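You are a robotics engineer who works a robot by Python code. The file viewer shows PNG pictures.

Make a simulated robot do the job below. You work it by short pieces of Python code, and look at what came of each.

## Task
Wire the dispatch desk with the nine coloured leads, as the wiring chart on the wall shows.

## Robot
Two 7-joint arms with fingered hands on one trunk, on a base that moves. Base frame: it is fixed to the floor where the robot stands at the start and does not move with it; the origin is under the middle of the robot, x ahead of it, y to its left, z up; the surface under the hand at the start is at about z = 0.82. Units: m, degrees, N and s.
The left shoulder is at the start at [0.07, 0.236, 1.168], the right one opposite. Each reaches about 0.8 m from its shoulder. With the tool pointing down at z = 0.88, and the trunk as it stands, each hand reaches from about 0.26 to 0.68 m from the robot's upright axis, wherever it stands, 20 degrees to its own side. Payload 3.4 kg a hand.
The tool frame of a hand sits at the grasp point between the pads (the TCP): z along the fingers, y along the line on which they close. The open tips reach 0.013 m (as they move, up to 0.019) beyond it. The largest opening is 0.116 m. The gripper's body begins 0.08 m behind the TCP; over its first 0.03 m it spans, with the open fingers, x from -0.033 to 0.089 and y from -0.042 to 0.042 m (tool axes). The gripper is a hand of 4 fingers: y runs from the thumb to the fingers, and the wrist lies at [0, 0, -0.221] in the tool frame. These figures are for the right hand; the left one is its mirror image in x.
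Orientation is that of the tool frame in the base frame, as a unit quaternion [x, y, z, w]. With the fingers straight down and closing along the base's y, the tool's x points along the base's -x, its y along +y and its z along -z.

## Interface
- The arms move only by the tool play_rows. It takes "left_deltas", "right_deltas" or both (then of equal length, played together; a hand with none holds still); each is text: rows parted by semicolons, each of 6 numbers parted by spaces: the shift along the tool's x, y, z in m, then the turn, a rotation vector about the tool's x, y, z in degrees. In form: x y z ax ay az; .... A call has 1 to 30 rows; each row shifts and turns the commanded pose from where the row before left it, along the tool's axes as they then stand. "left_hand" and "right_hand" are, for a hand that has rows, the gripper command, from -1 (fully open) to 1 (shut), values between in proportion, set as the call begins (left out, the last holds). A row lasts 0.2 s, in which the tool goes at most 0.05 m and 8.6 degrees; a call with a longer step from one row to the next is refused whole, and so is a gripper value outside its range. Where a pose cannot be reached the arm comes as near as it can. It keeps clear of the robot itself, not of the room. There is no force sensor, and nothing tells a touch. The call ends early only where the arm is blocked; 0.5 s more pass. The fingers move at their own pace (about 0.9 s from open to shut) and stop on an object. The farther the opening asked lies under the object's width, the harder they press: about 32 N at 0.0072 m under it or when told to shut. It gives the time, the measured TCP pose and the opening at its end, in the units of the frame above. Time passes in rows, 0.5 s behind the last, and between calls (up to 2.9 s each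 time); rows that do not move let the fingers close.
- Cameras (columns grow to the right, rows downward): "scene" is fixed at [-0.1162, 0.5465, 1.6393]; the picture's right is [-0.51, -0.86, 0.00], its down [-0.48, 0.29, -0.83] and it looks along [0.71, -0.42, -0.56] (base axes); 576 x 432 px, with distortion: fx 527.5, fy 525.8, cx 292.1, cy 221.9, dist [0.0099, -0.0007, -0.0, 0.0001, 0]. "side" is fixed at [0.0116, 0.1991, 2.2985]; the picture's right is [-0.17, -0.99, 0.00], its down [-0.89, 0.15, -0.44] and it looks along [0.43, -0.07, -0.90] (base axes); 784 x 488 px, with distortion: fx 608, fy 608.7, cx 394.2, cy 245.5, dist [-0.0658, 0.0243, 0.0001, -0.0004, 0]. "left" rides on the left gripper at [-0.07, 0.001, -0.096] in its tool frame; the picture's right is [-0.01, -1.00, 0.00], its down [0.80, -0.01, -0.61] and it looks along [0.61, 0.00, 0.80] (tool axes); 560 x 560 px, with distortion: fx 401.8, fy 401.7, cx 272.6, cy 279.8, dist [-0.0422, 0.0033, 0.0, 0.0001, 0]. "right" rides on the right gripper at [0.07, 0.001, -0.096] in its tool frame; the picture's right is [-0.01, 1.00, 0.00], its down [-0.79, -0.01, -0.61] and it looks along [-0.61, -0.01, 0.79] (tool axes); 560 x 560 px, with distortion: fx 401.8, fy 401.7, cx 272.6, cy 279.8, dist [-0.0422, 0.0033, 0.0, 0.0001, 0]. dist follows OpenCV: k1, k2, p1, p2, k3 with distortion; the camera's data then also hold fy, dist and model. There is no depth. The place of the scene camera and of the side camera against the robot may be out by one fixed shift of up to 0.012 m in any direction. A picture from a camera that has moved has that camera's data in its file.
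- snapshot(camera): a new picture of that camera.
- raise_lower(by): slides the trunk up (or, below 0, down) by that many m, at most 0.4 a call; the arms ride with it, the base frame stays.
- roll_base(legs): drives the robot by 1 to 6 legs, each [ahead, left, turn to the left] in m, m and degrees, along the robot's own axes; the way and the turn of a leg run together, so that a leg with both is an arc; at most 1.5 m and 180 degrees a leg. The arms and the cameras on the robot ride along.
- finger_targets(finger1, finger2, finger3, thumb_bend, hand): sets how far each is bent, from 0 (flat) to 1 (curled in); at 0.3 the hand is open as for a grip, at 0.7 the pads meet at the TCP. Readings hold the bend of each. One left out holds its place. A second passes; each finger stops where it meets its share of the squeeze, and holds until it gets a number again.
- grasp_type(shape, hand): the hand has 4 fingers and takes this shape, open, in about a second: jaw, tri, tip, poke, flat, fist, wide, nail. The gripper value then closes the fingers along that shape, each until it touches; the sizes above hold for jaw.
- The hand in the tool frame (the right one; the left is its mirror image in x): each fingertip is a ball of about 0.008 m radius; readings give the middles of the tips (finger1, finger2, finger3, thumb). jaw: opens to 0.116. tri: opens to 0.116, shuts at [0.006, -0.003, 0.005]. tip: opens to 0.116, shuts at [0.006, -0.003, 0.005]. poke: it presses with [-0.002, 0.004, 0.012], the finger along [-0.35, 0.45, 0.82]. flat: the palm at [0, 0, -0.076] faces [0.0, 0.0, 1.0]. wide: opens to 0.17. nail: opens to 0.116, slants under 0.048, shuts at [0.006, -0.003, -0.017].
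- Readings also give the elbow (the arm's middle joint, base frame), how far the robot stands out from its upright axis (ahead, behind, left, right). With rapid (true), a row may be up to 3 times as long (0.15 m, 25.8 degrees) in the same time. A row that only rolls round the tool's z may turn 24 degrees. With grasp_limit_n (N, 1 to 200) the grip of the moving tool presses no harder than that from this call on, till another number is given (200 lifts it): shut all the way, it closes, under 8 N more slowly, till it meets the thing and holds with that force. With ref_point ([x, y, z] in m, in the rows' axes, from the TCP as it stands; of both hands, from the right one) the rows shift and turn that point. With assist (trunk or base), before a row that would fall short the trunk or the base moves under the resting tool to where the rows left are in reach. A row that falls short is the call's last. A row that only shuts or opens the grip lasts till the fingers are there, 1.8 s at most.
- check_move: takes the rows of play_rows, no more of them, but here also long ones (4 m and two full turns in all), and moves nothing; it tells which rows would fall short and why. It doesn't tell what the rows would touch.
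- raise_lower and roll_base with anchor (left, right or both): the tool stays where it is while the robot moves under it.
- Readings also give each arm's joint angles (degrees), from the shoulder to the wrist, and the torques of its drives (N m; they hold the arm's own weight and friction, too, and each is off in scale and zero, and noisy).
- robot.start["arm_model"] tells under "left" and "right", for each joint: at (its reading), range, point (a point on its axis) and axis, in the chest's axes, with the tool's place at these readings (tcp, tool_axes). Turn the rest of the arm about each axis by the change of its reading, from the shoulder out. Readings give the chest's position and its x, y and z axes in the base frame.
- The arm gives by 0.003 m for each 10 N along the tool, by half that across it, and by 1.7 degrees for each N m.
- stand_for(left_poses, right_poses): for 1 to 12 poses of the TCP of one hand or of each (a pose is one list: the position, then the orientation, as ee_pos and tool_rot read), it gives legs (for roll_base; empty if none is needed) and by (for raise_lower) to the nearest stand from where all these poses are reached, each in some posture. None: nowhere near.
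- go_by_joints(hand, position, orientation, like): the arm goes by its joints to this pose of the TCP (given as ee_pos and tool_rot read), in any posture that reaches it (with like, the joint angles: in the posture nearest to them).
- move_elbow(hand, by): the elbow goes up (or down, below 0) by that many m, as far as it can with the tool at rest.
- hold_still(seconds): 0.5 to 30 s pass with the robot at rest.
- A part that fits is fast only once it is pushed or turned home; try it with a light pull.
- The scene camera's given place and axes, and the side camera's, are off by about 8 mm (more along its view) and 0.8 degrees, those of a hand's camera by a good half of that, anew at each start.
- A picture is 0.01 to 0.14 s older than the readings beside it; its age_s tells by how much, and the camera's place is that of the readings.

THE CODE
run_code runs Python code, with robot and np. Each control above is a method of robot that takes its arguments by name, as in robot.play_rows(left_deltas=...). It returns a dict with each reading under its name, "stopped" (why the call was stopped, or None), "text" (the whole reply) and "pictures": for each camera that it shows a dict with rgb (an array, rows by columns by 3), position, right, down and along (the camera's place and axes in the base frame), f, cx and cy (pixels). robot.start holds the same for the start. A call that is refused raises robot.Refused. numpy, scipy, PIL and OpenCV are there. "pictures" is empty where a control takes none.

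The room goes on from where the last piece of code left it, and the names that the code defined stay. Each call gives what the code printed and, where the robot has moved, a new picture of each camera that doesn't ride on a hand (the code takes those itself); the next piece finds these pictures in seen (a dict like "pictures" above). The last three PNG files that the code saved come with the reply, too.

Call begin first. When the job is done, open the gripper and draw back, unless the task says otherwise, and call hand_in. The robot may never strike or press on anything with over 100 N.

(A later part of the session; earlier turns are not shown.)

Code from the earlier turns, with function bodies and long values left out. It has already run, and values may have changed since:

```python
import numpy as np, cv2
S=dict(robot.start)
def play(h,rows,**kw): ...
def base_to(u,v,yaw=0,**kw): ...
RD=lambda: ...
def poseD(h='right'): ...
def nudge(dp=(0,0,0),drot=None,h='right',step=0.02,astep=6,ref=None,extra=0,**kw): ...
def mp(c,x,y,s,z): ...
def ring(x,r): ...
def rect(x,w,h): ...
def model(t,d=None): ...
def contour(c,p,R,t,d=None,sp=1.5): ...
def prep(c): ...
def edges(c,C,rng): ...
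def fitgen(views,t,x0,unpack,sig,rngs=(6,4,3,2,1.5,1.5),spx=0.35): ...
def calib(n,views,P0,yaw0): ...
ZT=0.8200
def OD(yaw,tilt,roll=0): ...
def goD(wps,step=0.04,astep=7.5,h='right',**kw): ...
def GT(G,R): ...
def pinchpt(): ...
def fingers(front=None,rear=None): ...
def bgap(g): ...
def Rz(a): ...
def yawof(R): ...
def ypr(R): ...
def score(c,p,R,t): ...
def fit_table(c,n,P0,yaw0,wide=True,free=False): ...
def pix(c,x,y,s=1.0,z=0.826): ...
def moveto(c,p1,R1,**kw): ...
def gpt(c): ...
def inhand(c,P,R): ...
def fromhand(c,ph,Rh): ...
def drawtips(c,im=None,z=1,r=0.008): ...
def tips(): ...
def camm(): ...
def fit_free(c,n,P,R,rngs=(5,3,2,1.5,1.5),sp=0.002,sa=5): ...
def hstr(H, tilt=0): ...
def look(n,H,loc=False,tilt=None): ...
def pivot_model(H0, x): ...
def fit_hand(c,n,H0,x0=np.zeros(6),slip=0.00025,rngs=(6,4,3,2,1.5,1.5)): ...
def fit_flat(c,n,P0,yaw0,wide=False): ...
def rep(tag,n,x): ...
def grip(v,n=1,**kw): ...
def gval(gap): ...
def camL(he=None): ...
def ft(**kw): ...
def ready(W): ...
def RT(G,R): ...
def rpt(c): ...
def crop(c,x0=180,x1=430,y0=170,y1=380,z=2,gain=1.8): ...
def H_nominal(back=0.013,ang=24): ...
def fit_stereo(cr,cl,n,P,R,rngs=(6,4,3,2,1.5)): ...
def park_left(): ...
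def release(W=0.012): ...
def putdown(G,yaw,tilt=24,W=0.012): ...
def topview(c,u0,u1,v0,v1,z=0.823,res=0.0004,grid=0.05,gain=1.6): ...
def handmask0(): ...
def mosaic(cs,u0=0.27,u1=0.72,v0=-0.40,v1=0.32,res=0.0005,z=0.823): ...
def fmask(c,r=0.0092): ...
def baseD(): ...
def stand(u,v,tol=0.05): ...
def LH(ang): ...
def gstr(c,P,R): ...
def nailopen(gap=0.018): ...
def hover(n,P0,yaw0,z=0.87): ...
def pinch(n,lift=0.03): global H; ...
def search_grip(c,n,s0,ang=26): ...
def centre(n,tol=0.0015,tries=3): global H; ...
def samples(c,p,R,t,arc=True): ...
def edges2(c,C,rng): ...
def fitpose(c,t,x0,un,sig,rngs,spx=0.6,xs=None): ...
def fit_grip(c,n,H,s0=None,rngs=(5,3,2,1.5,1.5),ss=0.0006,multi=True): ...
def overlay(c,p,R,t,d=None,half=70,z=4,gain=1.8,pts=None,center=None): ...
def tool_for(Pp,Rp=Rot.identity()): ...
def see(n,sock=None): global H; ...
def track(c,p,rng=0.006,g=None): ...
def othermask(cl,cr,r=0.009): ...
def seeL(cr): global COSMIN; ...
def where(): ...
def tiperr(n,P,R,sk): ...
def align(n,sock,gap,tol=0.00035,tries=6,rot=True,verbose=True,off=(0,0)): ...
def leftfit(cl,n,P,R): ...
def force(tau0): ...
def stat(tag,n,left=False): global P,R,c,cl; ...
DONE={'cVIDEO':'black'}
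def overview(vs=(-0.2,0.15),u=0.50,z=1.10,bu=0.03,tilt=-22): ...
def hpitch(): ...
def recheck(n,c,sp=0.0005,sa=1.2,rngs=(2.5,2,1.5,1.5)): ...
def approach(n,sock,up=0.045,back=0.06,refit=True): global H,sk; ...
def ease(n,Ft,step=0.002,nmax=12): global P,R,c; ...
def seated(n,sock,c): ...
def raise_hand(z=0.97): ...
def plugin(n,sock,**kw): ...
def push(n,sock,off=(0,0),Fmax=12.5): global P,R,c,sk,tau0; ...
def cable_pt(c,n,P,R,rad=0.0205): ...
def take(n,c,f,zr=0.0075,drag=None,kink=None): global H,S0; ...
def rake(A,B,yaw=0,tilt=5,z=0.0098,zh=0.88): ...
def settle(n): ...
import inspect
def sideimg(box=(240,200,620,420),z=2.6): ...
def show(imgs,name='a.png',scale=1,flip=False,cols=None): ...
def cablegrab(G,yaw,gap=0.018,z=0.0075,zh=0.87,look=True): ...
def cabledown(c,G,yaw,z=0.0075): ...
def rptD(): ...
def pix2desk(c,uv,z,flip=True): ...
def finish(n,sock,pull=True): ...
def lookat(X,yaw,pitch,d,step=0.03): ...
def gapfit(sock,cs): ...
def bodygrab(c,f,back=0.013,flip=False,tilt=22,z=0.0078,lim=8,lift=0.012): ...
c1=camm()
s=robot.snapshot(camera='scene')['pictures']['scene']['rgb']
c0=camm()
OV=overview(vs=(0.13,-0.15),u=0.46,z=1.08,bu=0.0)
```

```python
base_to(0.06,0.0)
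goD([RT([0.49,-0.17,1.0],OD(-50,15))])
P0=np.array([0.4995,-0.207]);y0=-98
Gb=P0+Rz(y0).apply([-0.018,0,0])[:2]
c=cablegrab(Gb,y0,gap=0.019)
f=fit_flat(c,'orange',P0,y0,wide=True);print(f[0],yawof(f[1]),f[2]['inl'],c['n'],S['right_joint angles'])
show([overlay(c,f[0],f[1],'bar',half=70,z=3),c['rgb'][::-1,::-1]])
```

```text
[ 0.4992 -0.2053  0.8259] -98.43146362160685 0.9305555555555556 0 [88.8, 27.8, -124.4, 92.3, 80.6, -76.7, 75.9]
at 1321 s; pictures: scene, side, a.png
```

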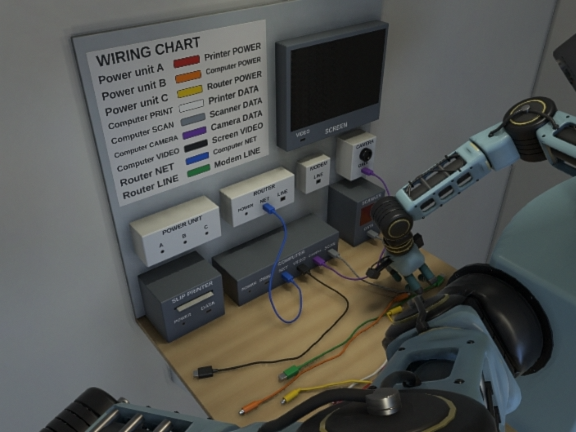

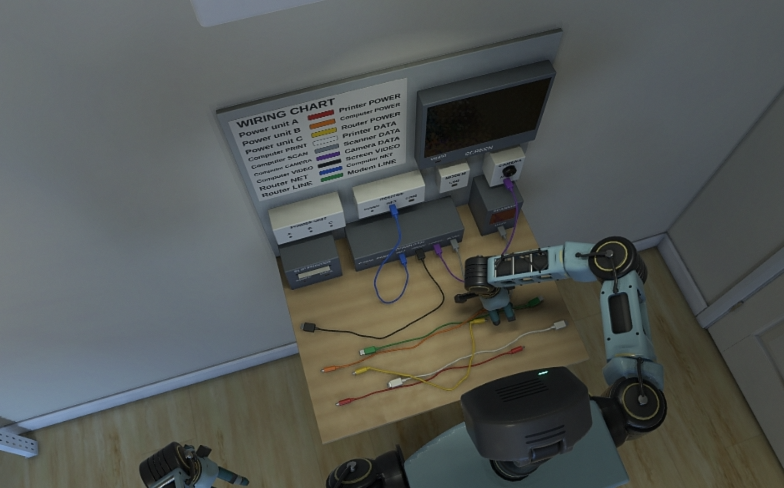

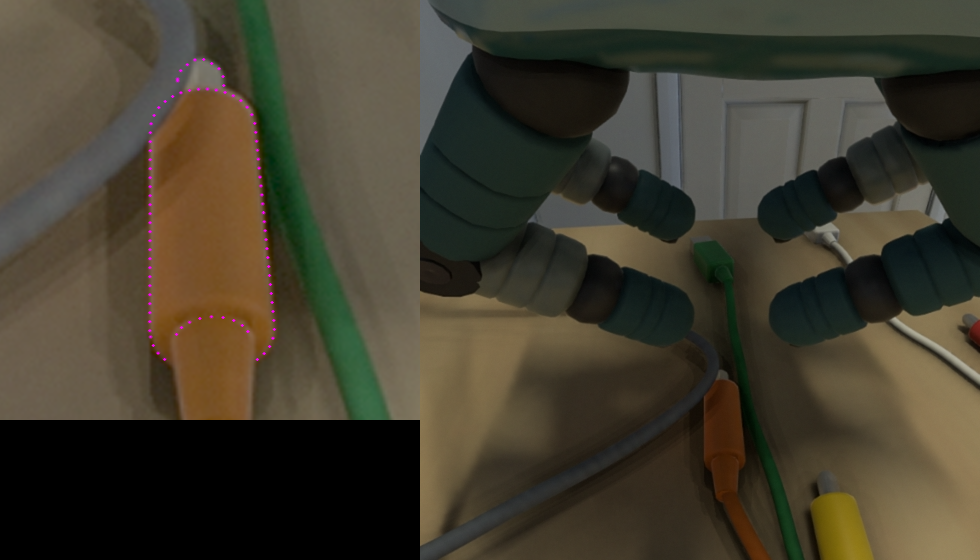

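```python
nailopen(0.015)
c0,c1=bodygrab(c,f,back=0.034,lift=0.004,z=0.0082)
play('right',[[0]*6],grasp_limit_n=200)
nudge((0.0,0.012,0.006),step=0.005);nudge((0,0,0.014),step=0.006);c2=camm();print(tips())
show([c0['rgb'][::-1,::-1],c2['rgb'][::-1,::-1]])
```

```text
[[19.7, 4.0, -17.9], [-18.8, 5.0, -15.7], [-19.1, -4.6, -17.6], [16.6, -13.8, -18.0]]
[[19.0, 2.5, -18.2], [-19.0, 4.3, -17.6], [-19.4, -4.4, -18.1], [17.6, -11.7, -19.7]]
at 1330 s; pictures: scene, side, a.png
```

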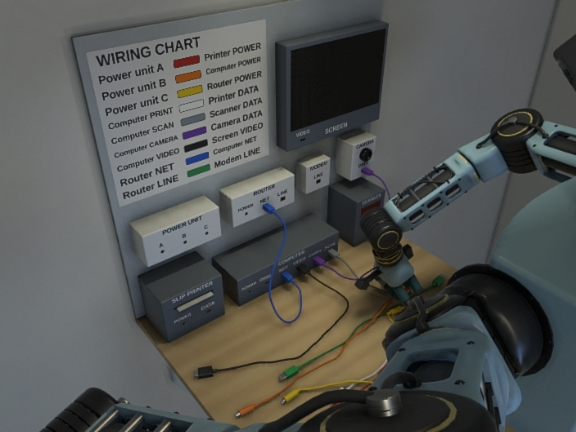

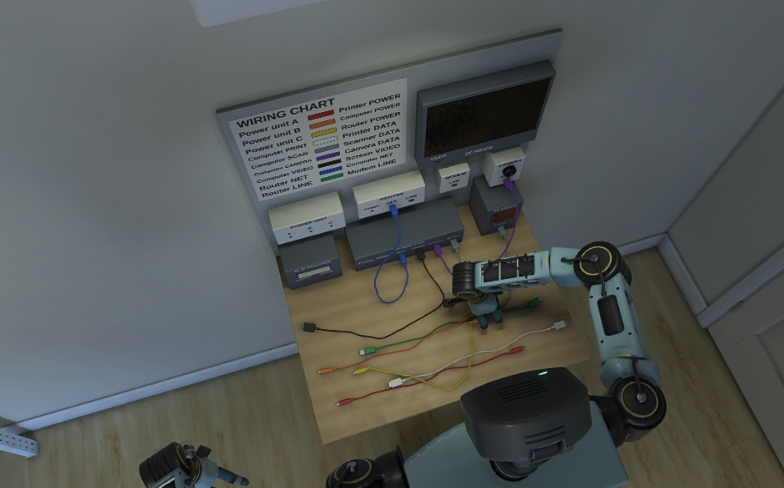

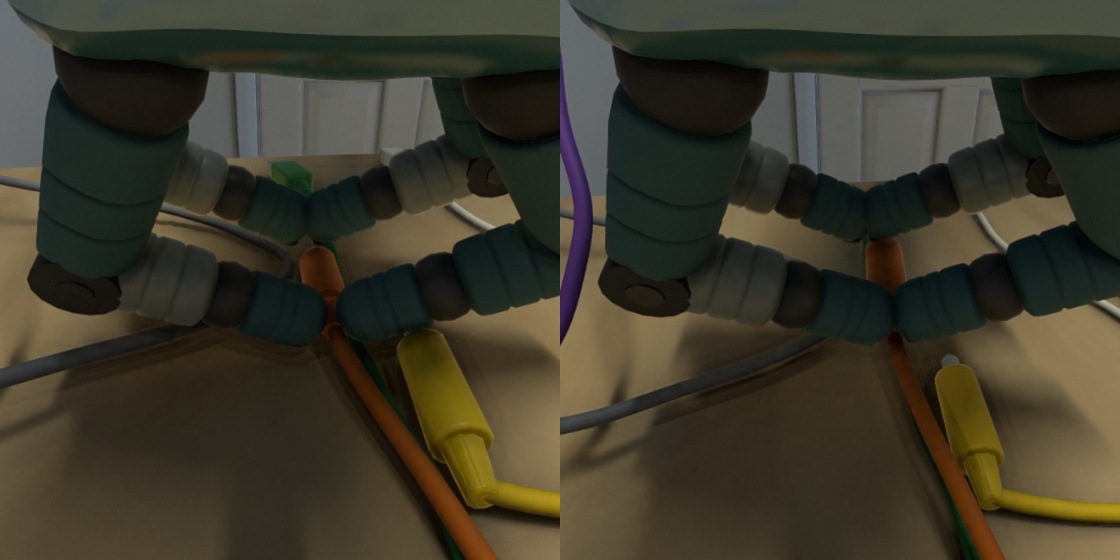

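```python
goD([RT([0.48,-0.175,0.855],OD(-100,22)),RT([0.452,-0.195,0.852],OD(-98,22)),RT([0.452,-0.197,ZT+0.0085],OD(-98,22))],step=0.007)
grip(gval(0.018),n=3,grasp_limit_n=200);nudge((0,0,0.03),step=0.008);c0=camm()
c,f=hover('green',[0.490,-0.318],-82)
G,a=cable_pt(c,'green',f[0],f[1]);print(G,a)
show([c0['rgb'][::-1,::-1],overlay(c,f[0],f[1],'rj',half=70,z=3),c['rgb'][::-1,::-1],sideimg((290,250,600,430),3)])
```

```text
hover [ 0.4892 -0.3146  0.8264] -80.7 inl 0.95 q [87.4, 45.3, -122.6, 104.9, 65.1, -76.0, 60.5]
[ 0.4855 -0.2567  0.8263] -16.0
at 1339 s; pictures: scene, side, a.png
```

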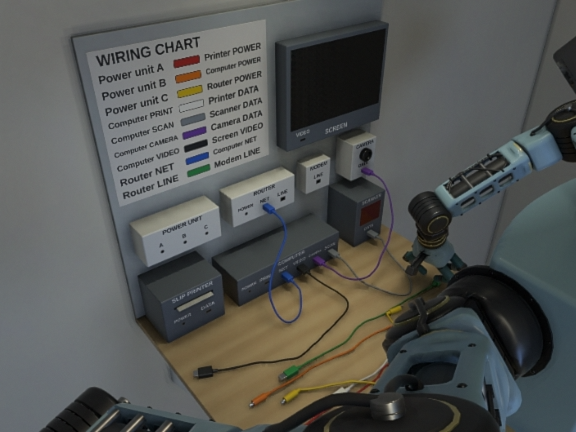

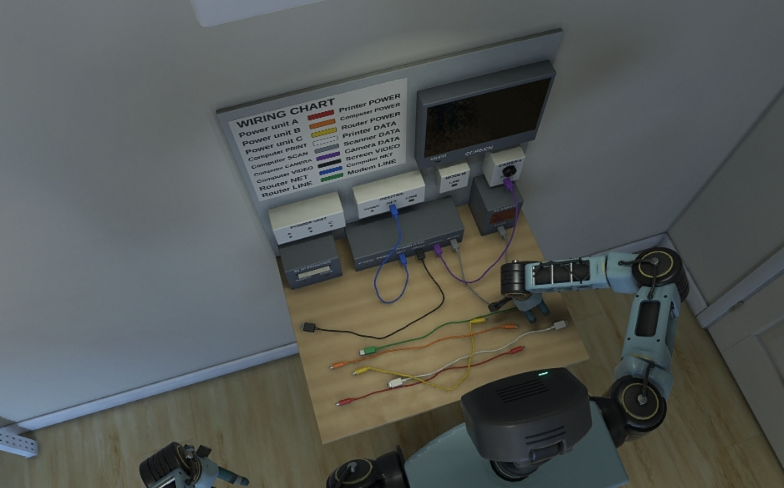

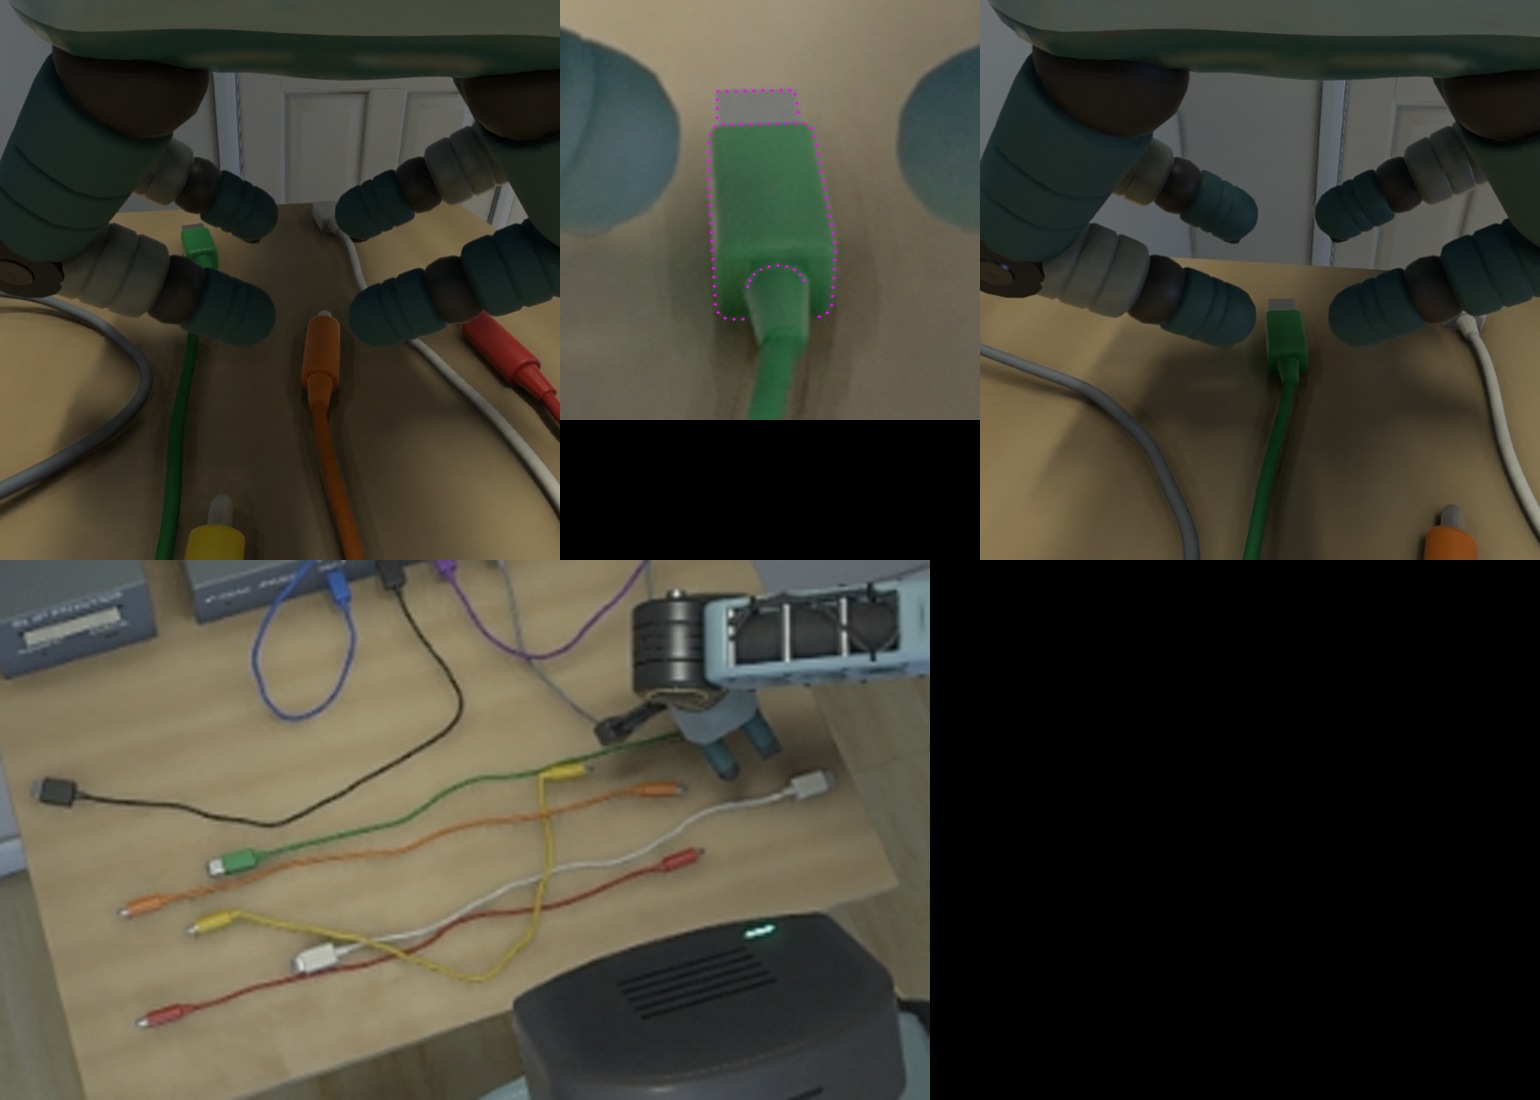

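```python
ims=take('green',c,f,drag=0);ims+=settle('green');ims+=pinch('green');show(ims[1:],cols=4)
```

```text
kink -16.0 xr [0.0577 0.0595] zr 0.8299
centre q [13.3 -8.1  2.4] ypr(27) [-13.1  -2.2   4. ] lat -8.0 0.89 115 z 0.8297
[[-19.8, 17.1, 4.8], [-19.0, -16.4, 4.8]]
centre q [13.3 -0.9  1.8] ypr(27) [-1.2 -2.8  0.1] lat -0.9 0.92 102 z 0.8297
held q [13.2  0.4  1. ] ypr(27) [-0.2 -1.4 -0.5] 0.92 70 [[18.3, 7.0, -17.6], [-19.2, 12.7, 5.7], [-18.6, -12.8, 6.0], [19.1, -4.6, -17.1]]
at 1350 s; pictures: scene, side, a.png
```

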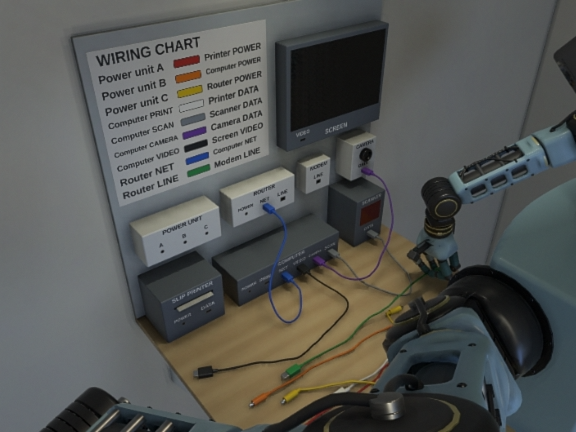

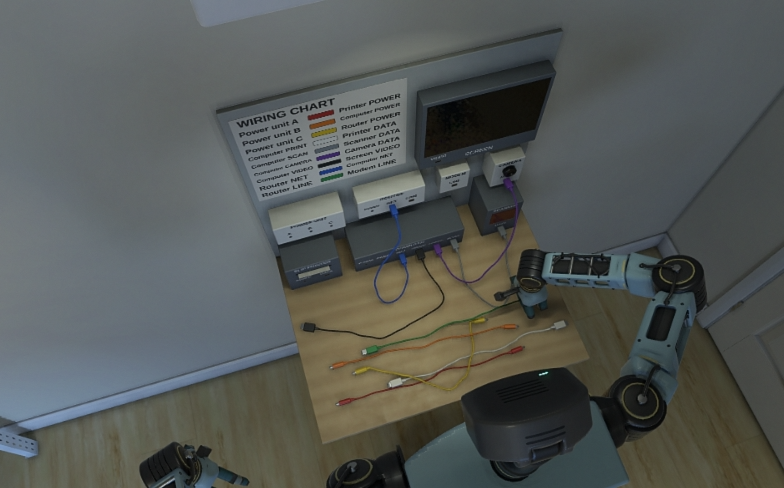

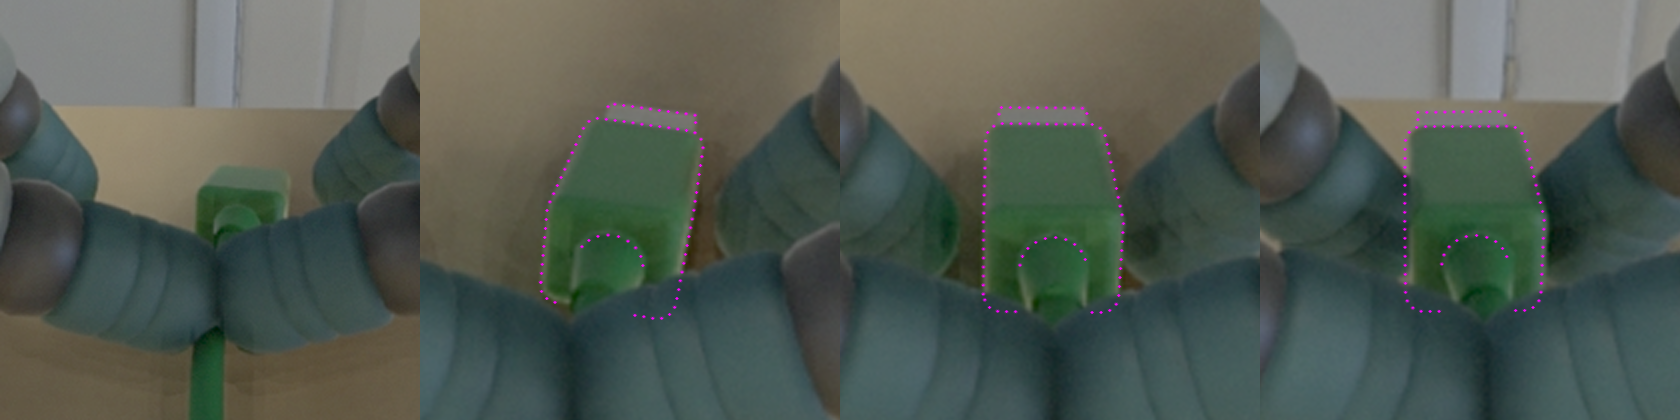

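```python
goD([GT([0.50,-0.305,0.97],OD(-85,14)),GT([0.53,-0.245,1.08],OD(-55,20))],step=0.015,astep=5)
i0=sideimg((280,190,600,430),2)
goD([GT([0.60,-0.13,1.10],OD(-20,25))],step=0.015,astep=5)
base_to(0.18,0.11,anchor='right')
a,c,g=approach('green','rLINE',up=0.02,back=0.07);show(a+[i0,sideimg((280,190,600,430),2)],cols=3)
```

```text
high q [13.2  0.4  1. ] ypr(27) [-0.2 -1.4 -0.5] -> q [13.2  0.4  1. ] ypr(27) [-0.3 -0.4 -0.1] 0.93 70 15 q [103.9, 50.9, -110.7, 122.9, 66.4, -69.2, -12.8]
align 1 n 6 gap 23.8 tip err [-0.16  0.23] ang [ 0.4  0.  -0.1]
near dtip [0.03 0.06 0.07] q [13.2  0.4  1.1] ypr(27) [-0.2 -0.3 -0.1] 0.86 66 12
at 1364 s; pictures: scene, side, a.png
```

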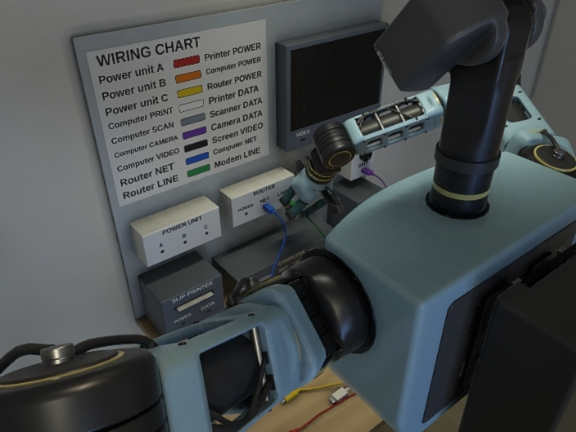

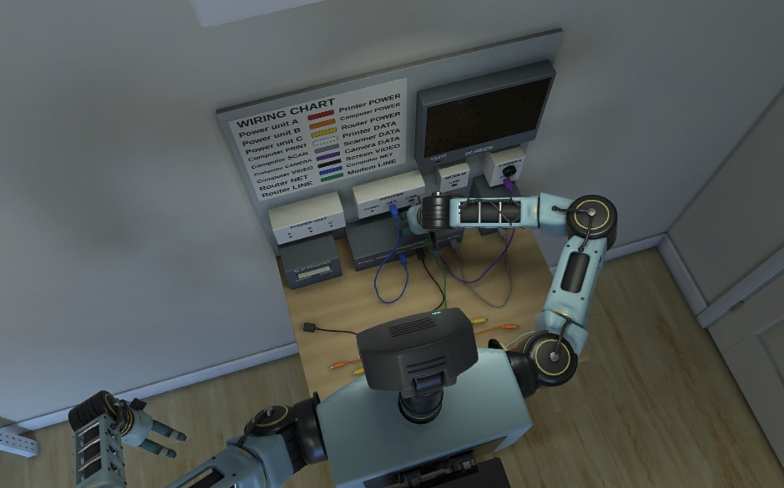

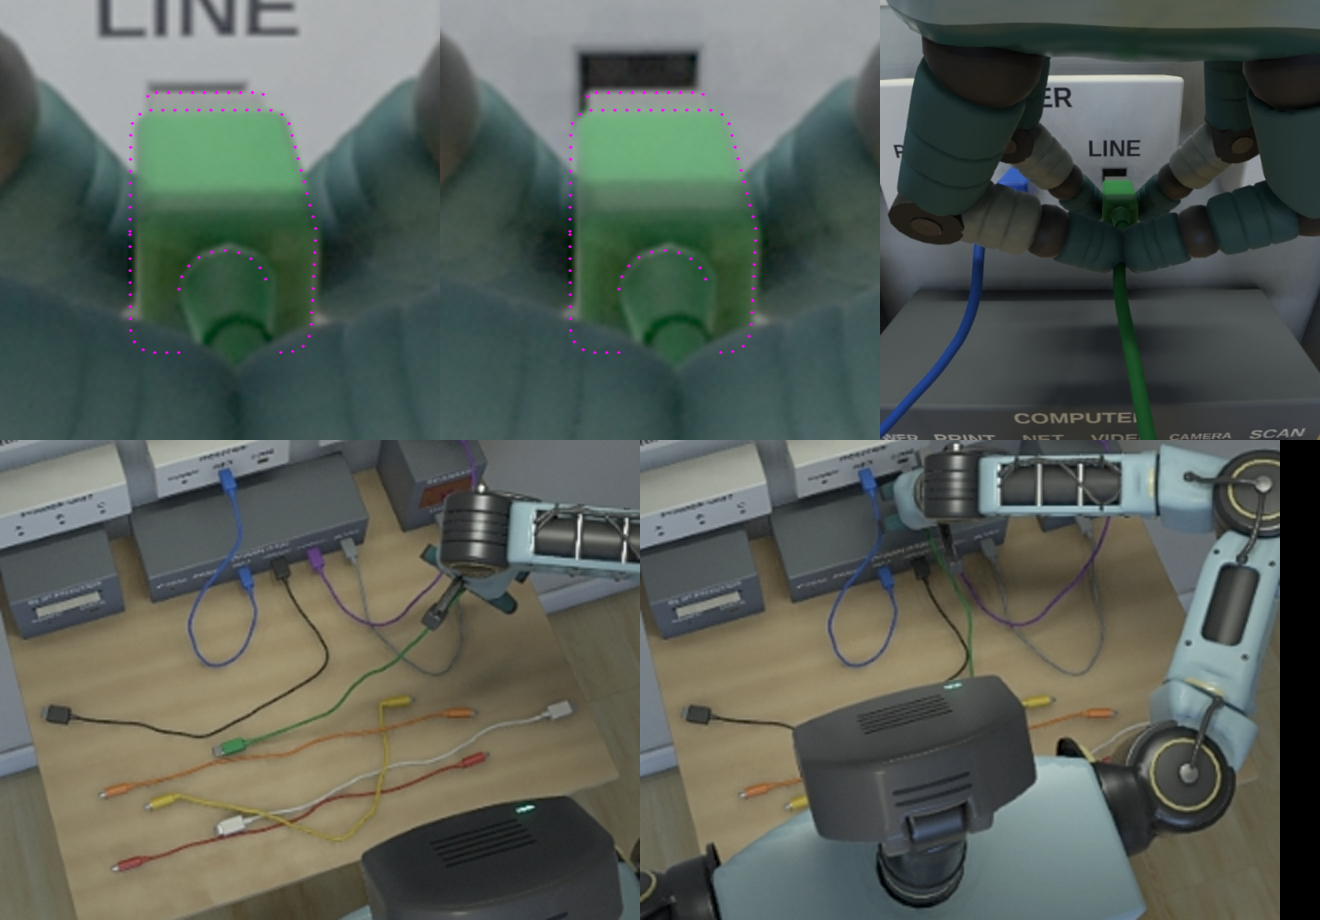

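```python
ims=plugin('green','rLINE');print(DONE)
if DONE.get('rLINE'):
    nudge((-0.06,0,0.04));goD([RT([0.55,-0.02,1.10],OD(0,10))])
    OV=overview(vs=(0.02,),u=0.50,z=1.10,bu=0.05)
    ims.append(mosaic(OV,0.36,0.72,-0.22,0.30,res=0.0005))
show(ims)
```

```text
align 1 n 6 gap 18.4 tip err [ 0.21 -0.27] ang [-0.3 -0.  -0.2]
14.3(0.1,0.1)F1 13.4(-0.2,0.4)F0 11.8(0.0,0.3)F3 10.6(-0.1,-0.1)F4 8.7(0.1,-0.2)F3 8.2(-0.1,0.0)F4 7.8(0.0,-0.2)F6 7.0(0.3,-0.0)F6 6.1(-0.1,0.0)F9 4.7(-0.2,0.1)F10 1.9(-0.1,0.2)F7 SNAP 1.2(-0.0,0.4)F9 OK
1.4/F7 1.6/F4 2.0/F2 2.5/F-3
pull gave mm 1.2
2.4/F-1 2.0/F3
rLINE green out by mm -0.54 inl 0.65 86 labels 5
{'cVIDEO': 'black', 'cNET': 'blue', 'scanner': 'grey', 'cSCAN': 'grey', 'cCAMERA': 'purple', 'camera': 'purple', 'rNET': 'blue', 'rLINE': 'green'}
at 1387 s; pictures: scene, side, a.png
```

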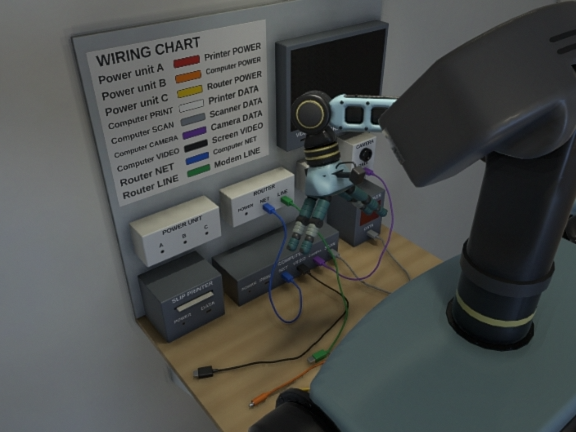

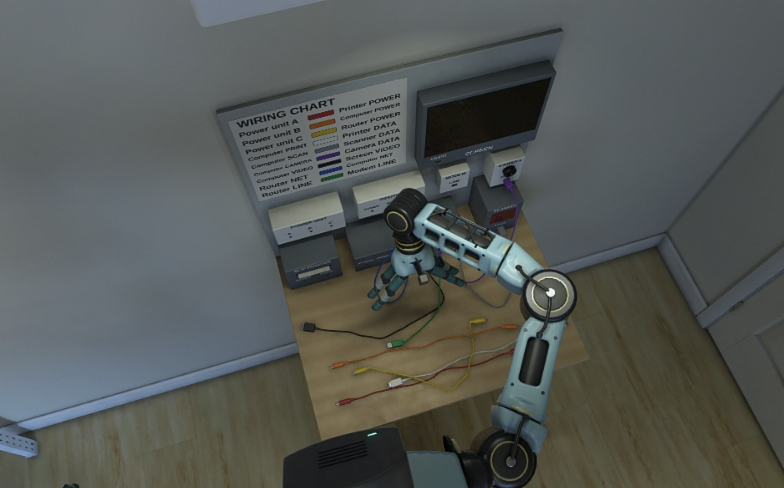

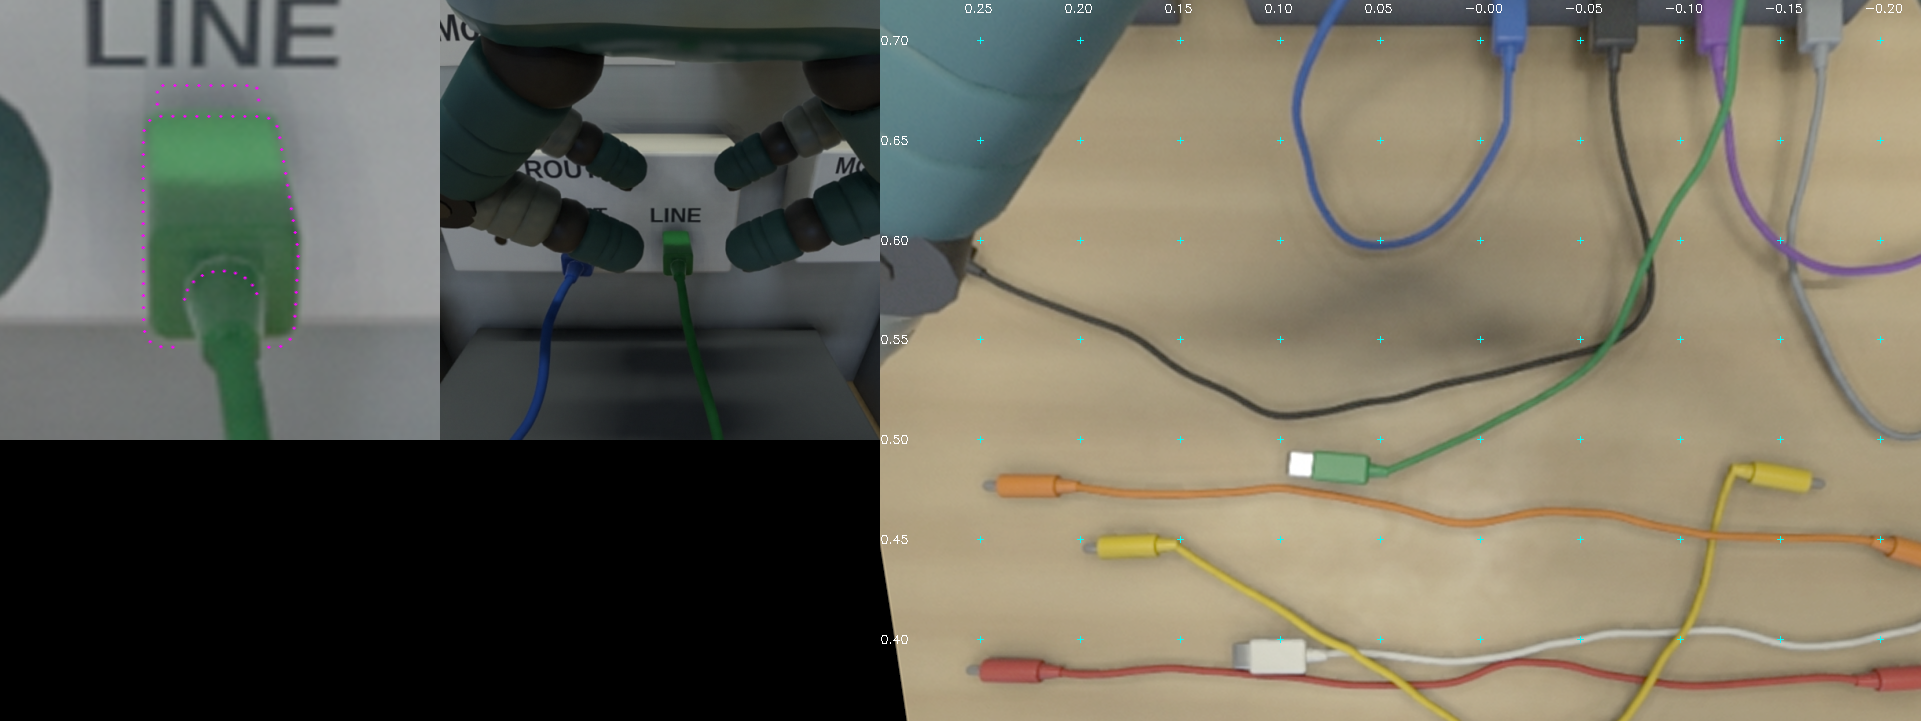

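```python
src=inspect.getsource(take).replace("def take(n,c,f,zr=0.0075,drag=None,kink=None):","def take(n,c,f,zr=0.0075,drag=None,kink=None,op=0.022):").replace("b=bgap(W+0.022)","b=bgap(W+op)")
TAKE_SRC=src;exec(src)
base_to(0.06,0.19)
goD([RT([0.49,0.04,1.0],OD(50,15))])
c,f=hover('green',[0.487,0.083],92)
G,a=cable_pt(c,'green',f[0],f[1]);print(G,a)
show([overlay(c,f[0],f[1],'rj',half=70,z=3),c['rgb'][::-1,::-1],sideimg((290,250,600,430),3)])
```

```text
hover [0.4858 0.0816 0.8264] 85.6 inl 0.87 q [76.7, 49.5, -109.0, 100.9, 92.4, -46.5, -136.6]
[0.4919 0.0253 0.8263] 30.5
at 1396 s; pictures: scene, side, a.png
```

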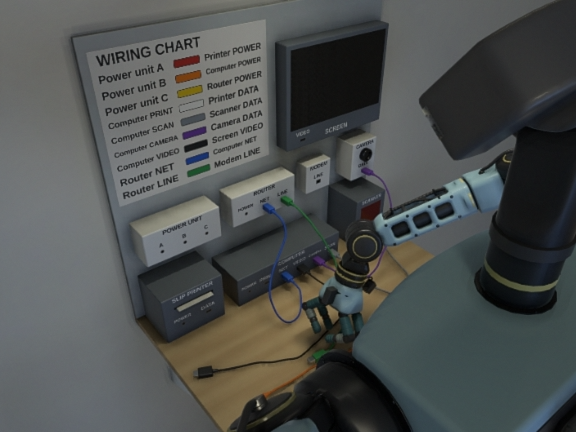

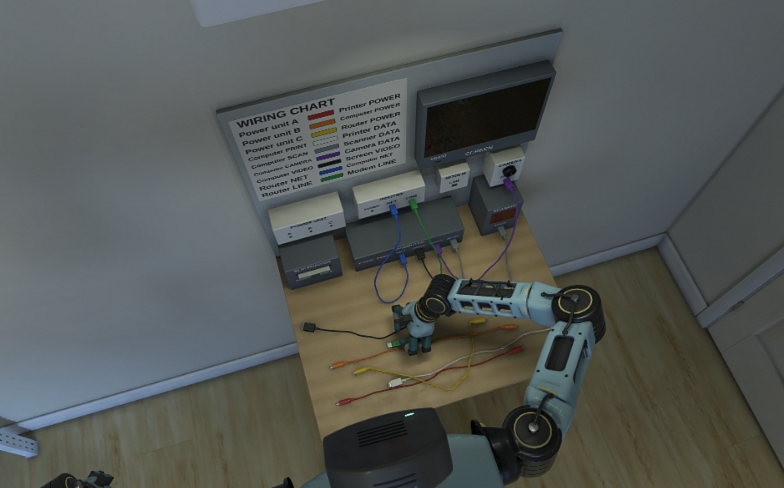

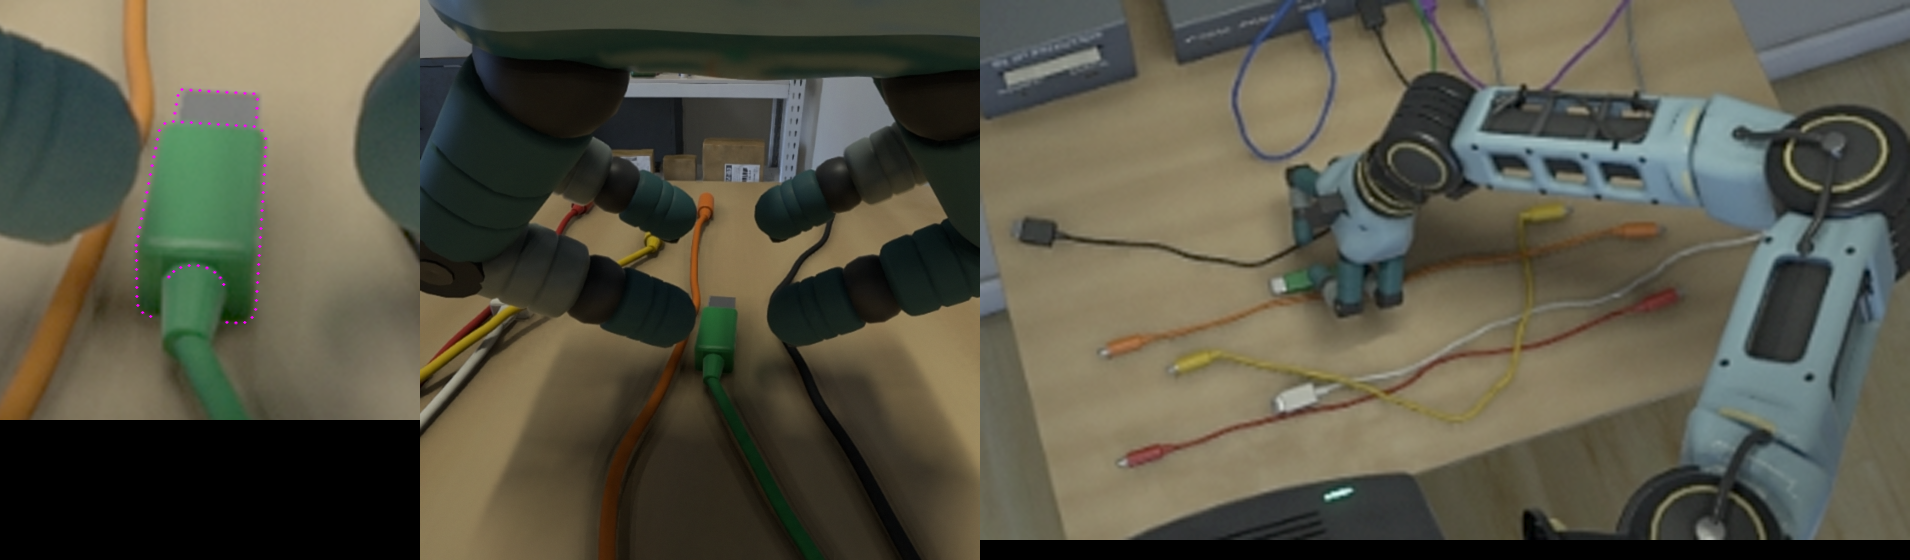

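```python
ims=take('green',c,f,drag=0.04,op=0.015);ims+=settle('green');ims+=pinch('green');show(ims[1:],cols=4)
```

```text
kink 30.5 xr [0.0568 0.0564] zr 0.8291
centre q [11.2 -6.7  2.5] ypr(27) [-9.1 -0.3  3.2] lat -6.8 0.94 101 z 0.8299
[[-18.7, 16.6, 4.5], [-18.6, -16.9, 4.1]]
centre q [11.4 -1.8  2. ] ypr(27) [-1.2 -1.  -0.7] lat -1.8 0.93 101 z 0.8299
held q [11.2  0.8  0.7] ypr(27) [ 1.4  2.8 -0.6] 0.92 66 [[18.7, 6.4, -16.7], [-19.1, 12.6, 6.3], [-19.3, -13.8, 5.2], [18.8, -5.6, -17.7]]
at 1410 s; pictures: scene, side, a.png
```

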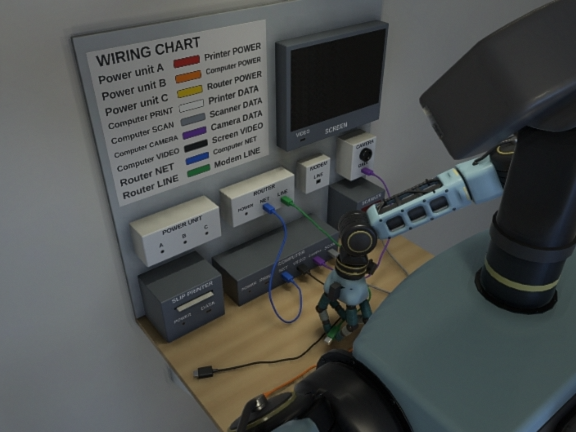

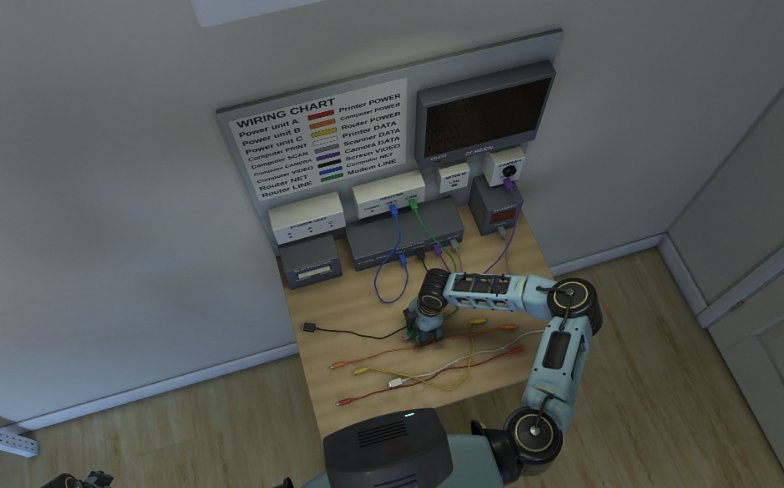

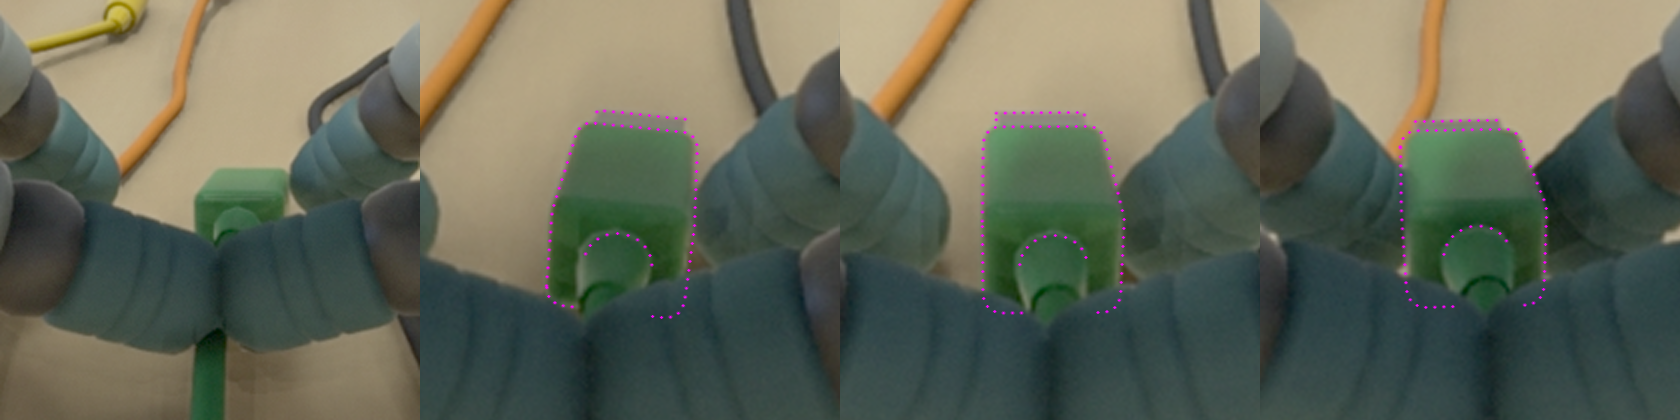

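```python
goD([GT([0.48,0.02,1.0],OD(75,16)),GT([0.51,-0.08,1.10],OD(30,22))],step=0.018,astep=5)
base_to(0.08,0.05,anchor='right')
goD([GT([0.62,-0.18,1.09],OD(0,27))],step=0.018,astep=5)
base_to(0.19,0.0,anchor='right')
i0=sideimg((320,130,620,370),2)
a,c,g=approach('green','modem',up=0.02,back=0.07);show(a+[i0,sideimg((320,130,620,370),2)],cols=3)
```

```text
high q [11.2  0.8  0.7] ypr(27) [ 1.4  2.8 -0.6] -> q [11.1  0.8  0.6] ypr(27) [1.4 3.8 0.2] 0.94 68 17 q [96.3, 53.7, -104.1, 126.0, 58.3, -72.9, -10.0]
align 3 n 9 gap 24.1 tip err [-0.19 -0.53] ang [ 0.1 -0.5  0.2]
near dtip [-0.    0.24  0.22] q [11.1  1.   0.7] ypr(27) [1.5 3.4 0.3] 0.89 63 15
at 1430 s; pictures: scene, side, a.png
```

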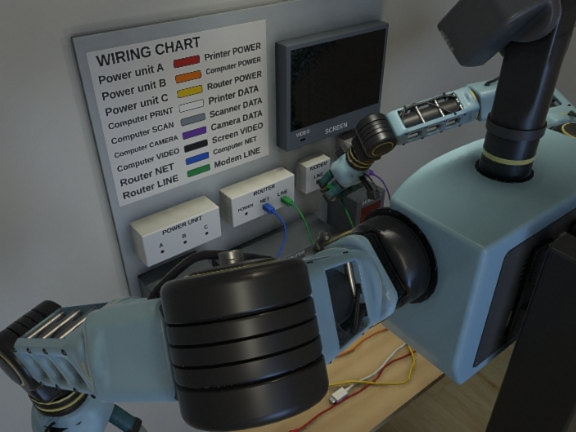

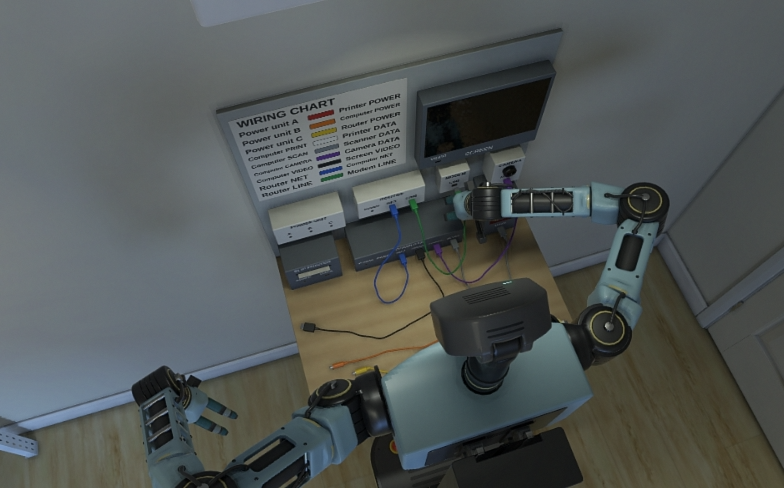

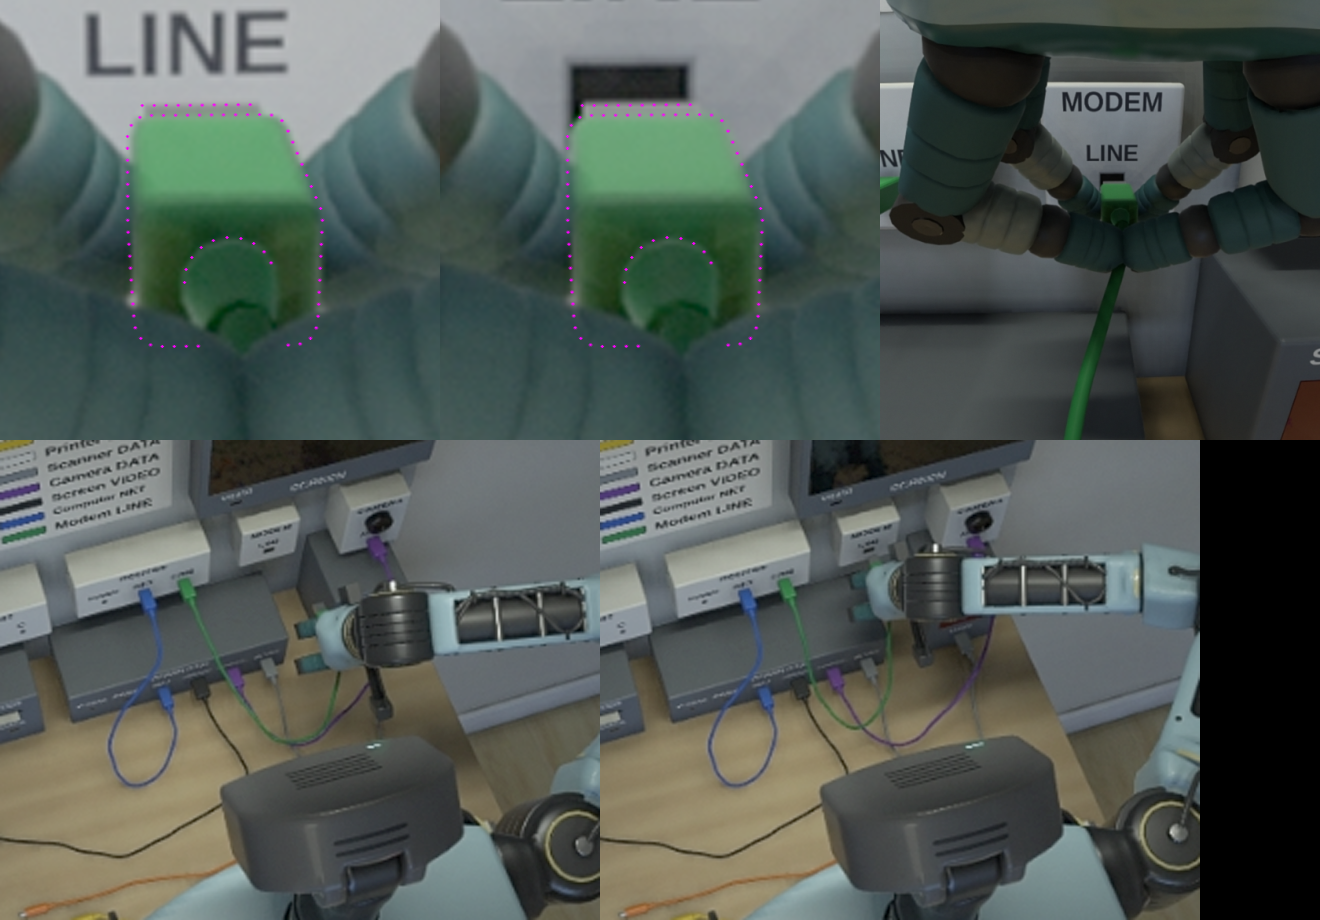

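```python
ims=plugin('green','modem');print(DONE);show(ims+[sideimg((320,130,620,370),2)])
```

```text
align 1 n 9 gap 19.3 tip err [0.39 0.29] ang [0.4 0.1 0.1]
14.9(1.0,0.0)F-1 13.2(0.6,0.3)F-0 12.5(0.1,0.7)F-0 11.0(-0.1,0.6)F2 8.9(-0.1,-0.3)F1 8.1(0.1,0.2)F1 7.4(0.0,0.4)F4 6.6(-0.0,0.1)F4 6.2(-0.1,0.5)F6 5.2(-0.1,0.3)F9 4.5(-0.3,0.2)F9 1.0(-0.1,0.1)F7 SNAP 0.6(0.0,0.4)F8 OK
0.7/F6 1.1/F2 1.2/F1 1.8/F-2
pull gave mm 1.1
1.6/F-0 1.4/F1 1.0/F5
modem green out by mm -0.78 inl 0.84 122 labels 7
{'cVIDEO': 'black', 'cNET': 'blue', 'scanner': 'grey', 'cSCAN': 'grey', 'cCAMERA': 'purple', 'camera': 'purple', 'rNET': 'blue', 'rLINE': 'green', 'modem': 'green'}
at 1447 s; pictures: scene, side, a.png
```

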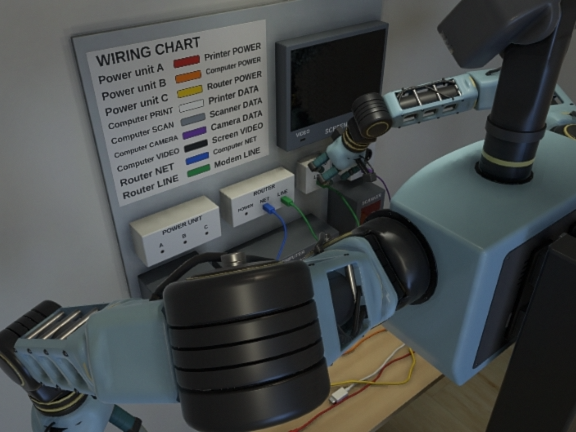

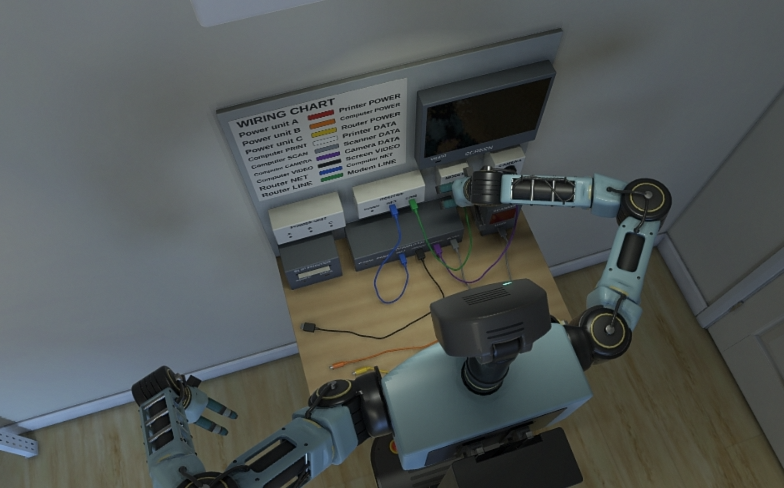

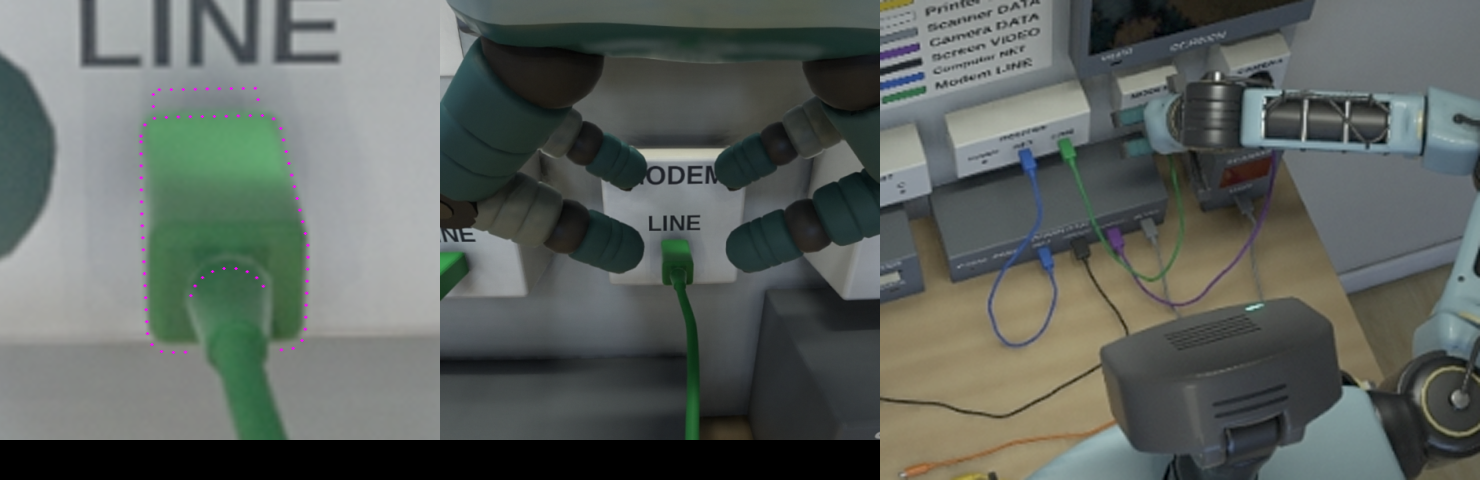

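```python
nudge((-0.07,0,0.04));goD([RT([0.58,-0.15,1.10],OD(0,20))])
base_to(0.16,0.43)
goD([RT([0.57,0.23,1.0],OD(50,20))])
c,f=hover('black',[0.601,0.281],65)
G,a=cable_pt(c,'black',f[0],f[1]);print(G,a)
show([overlay(c,f[0],f[1],'hdmi',half=70,z=3),c['rgb'][::-1,::-1]])
```

```text
hover [0.5985 0.282  0.8254] 64.8 inl 0.95 q [78.4, 59.9, -113.1, 109.2, 77.7, -39.5, -104.1]
[0.5723 0.2297 0.8254] -4.0
at 1457 s; pictures: scene, side, a.png
```

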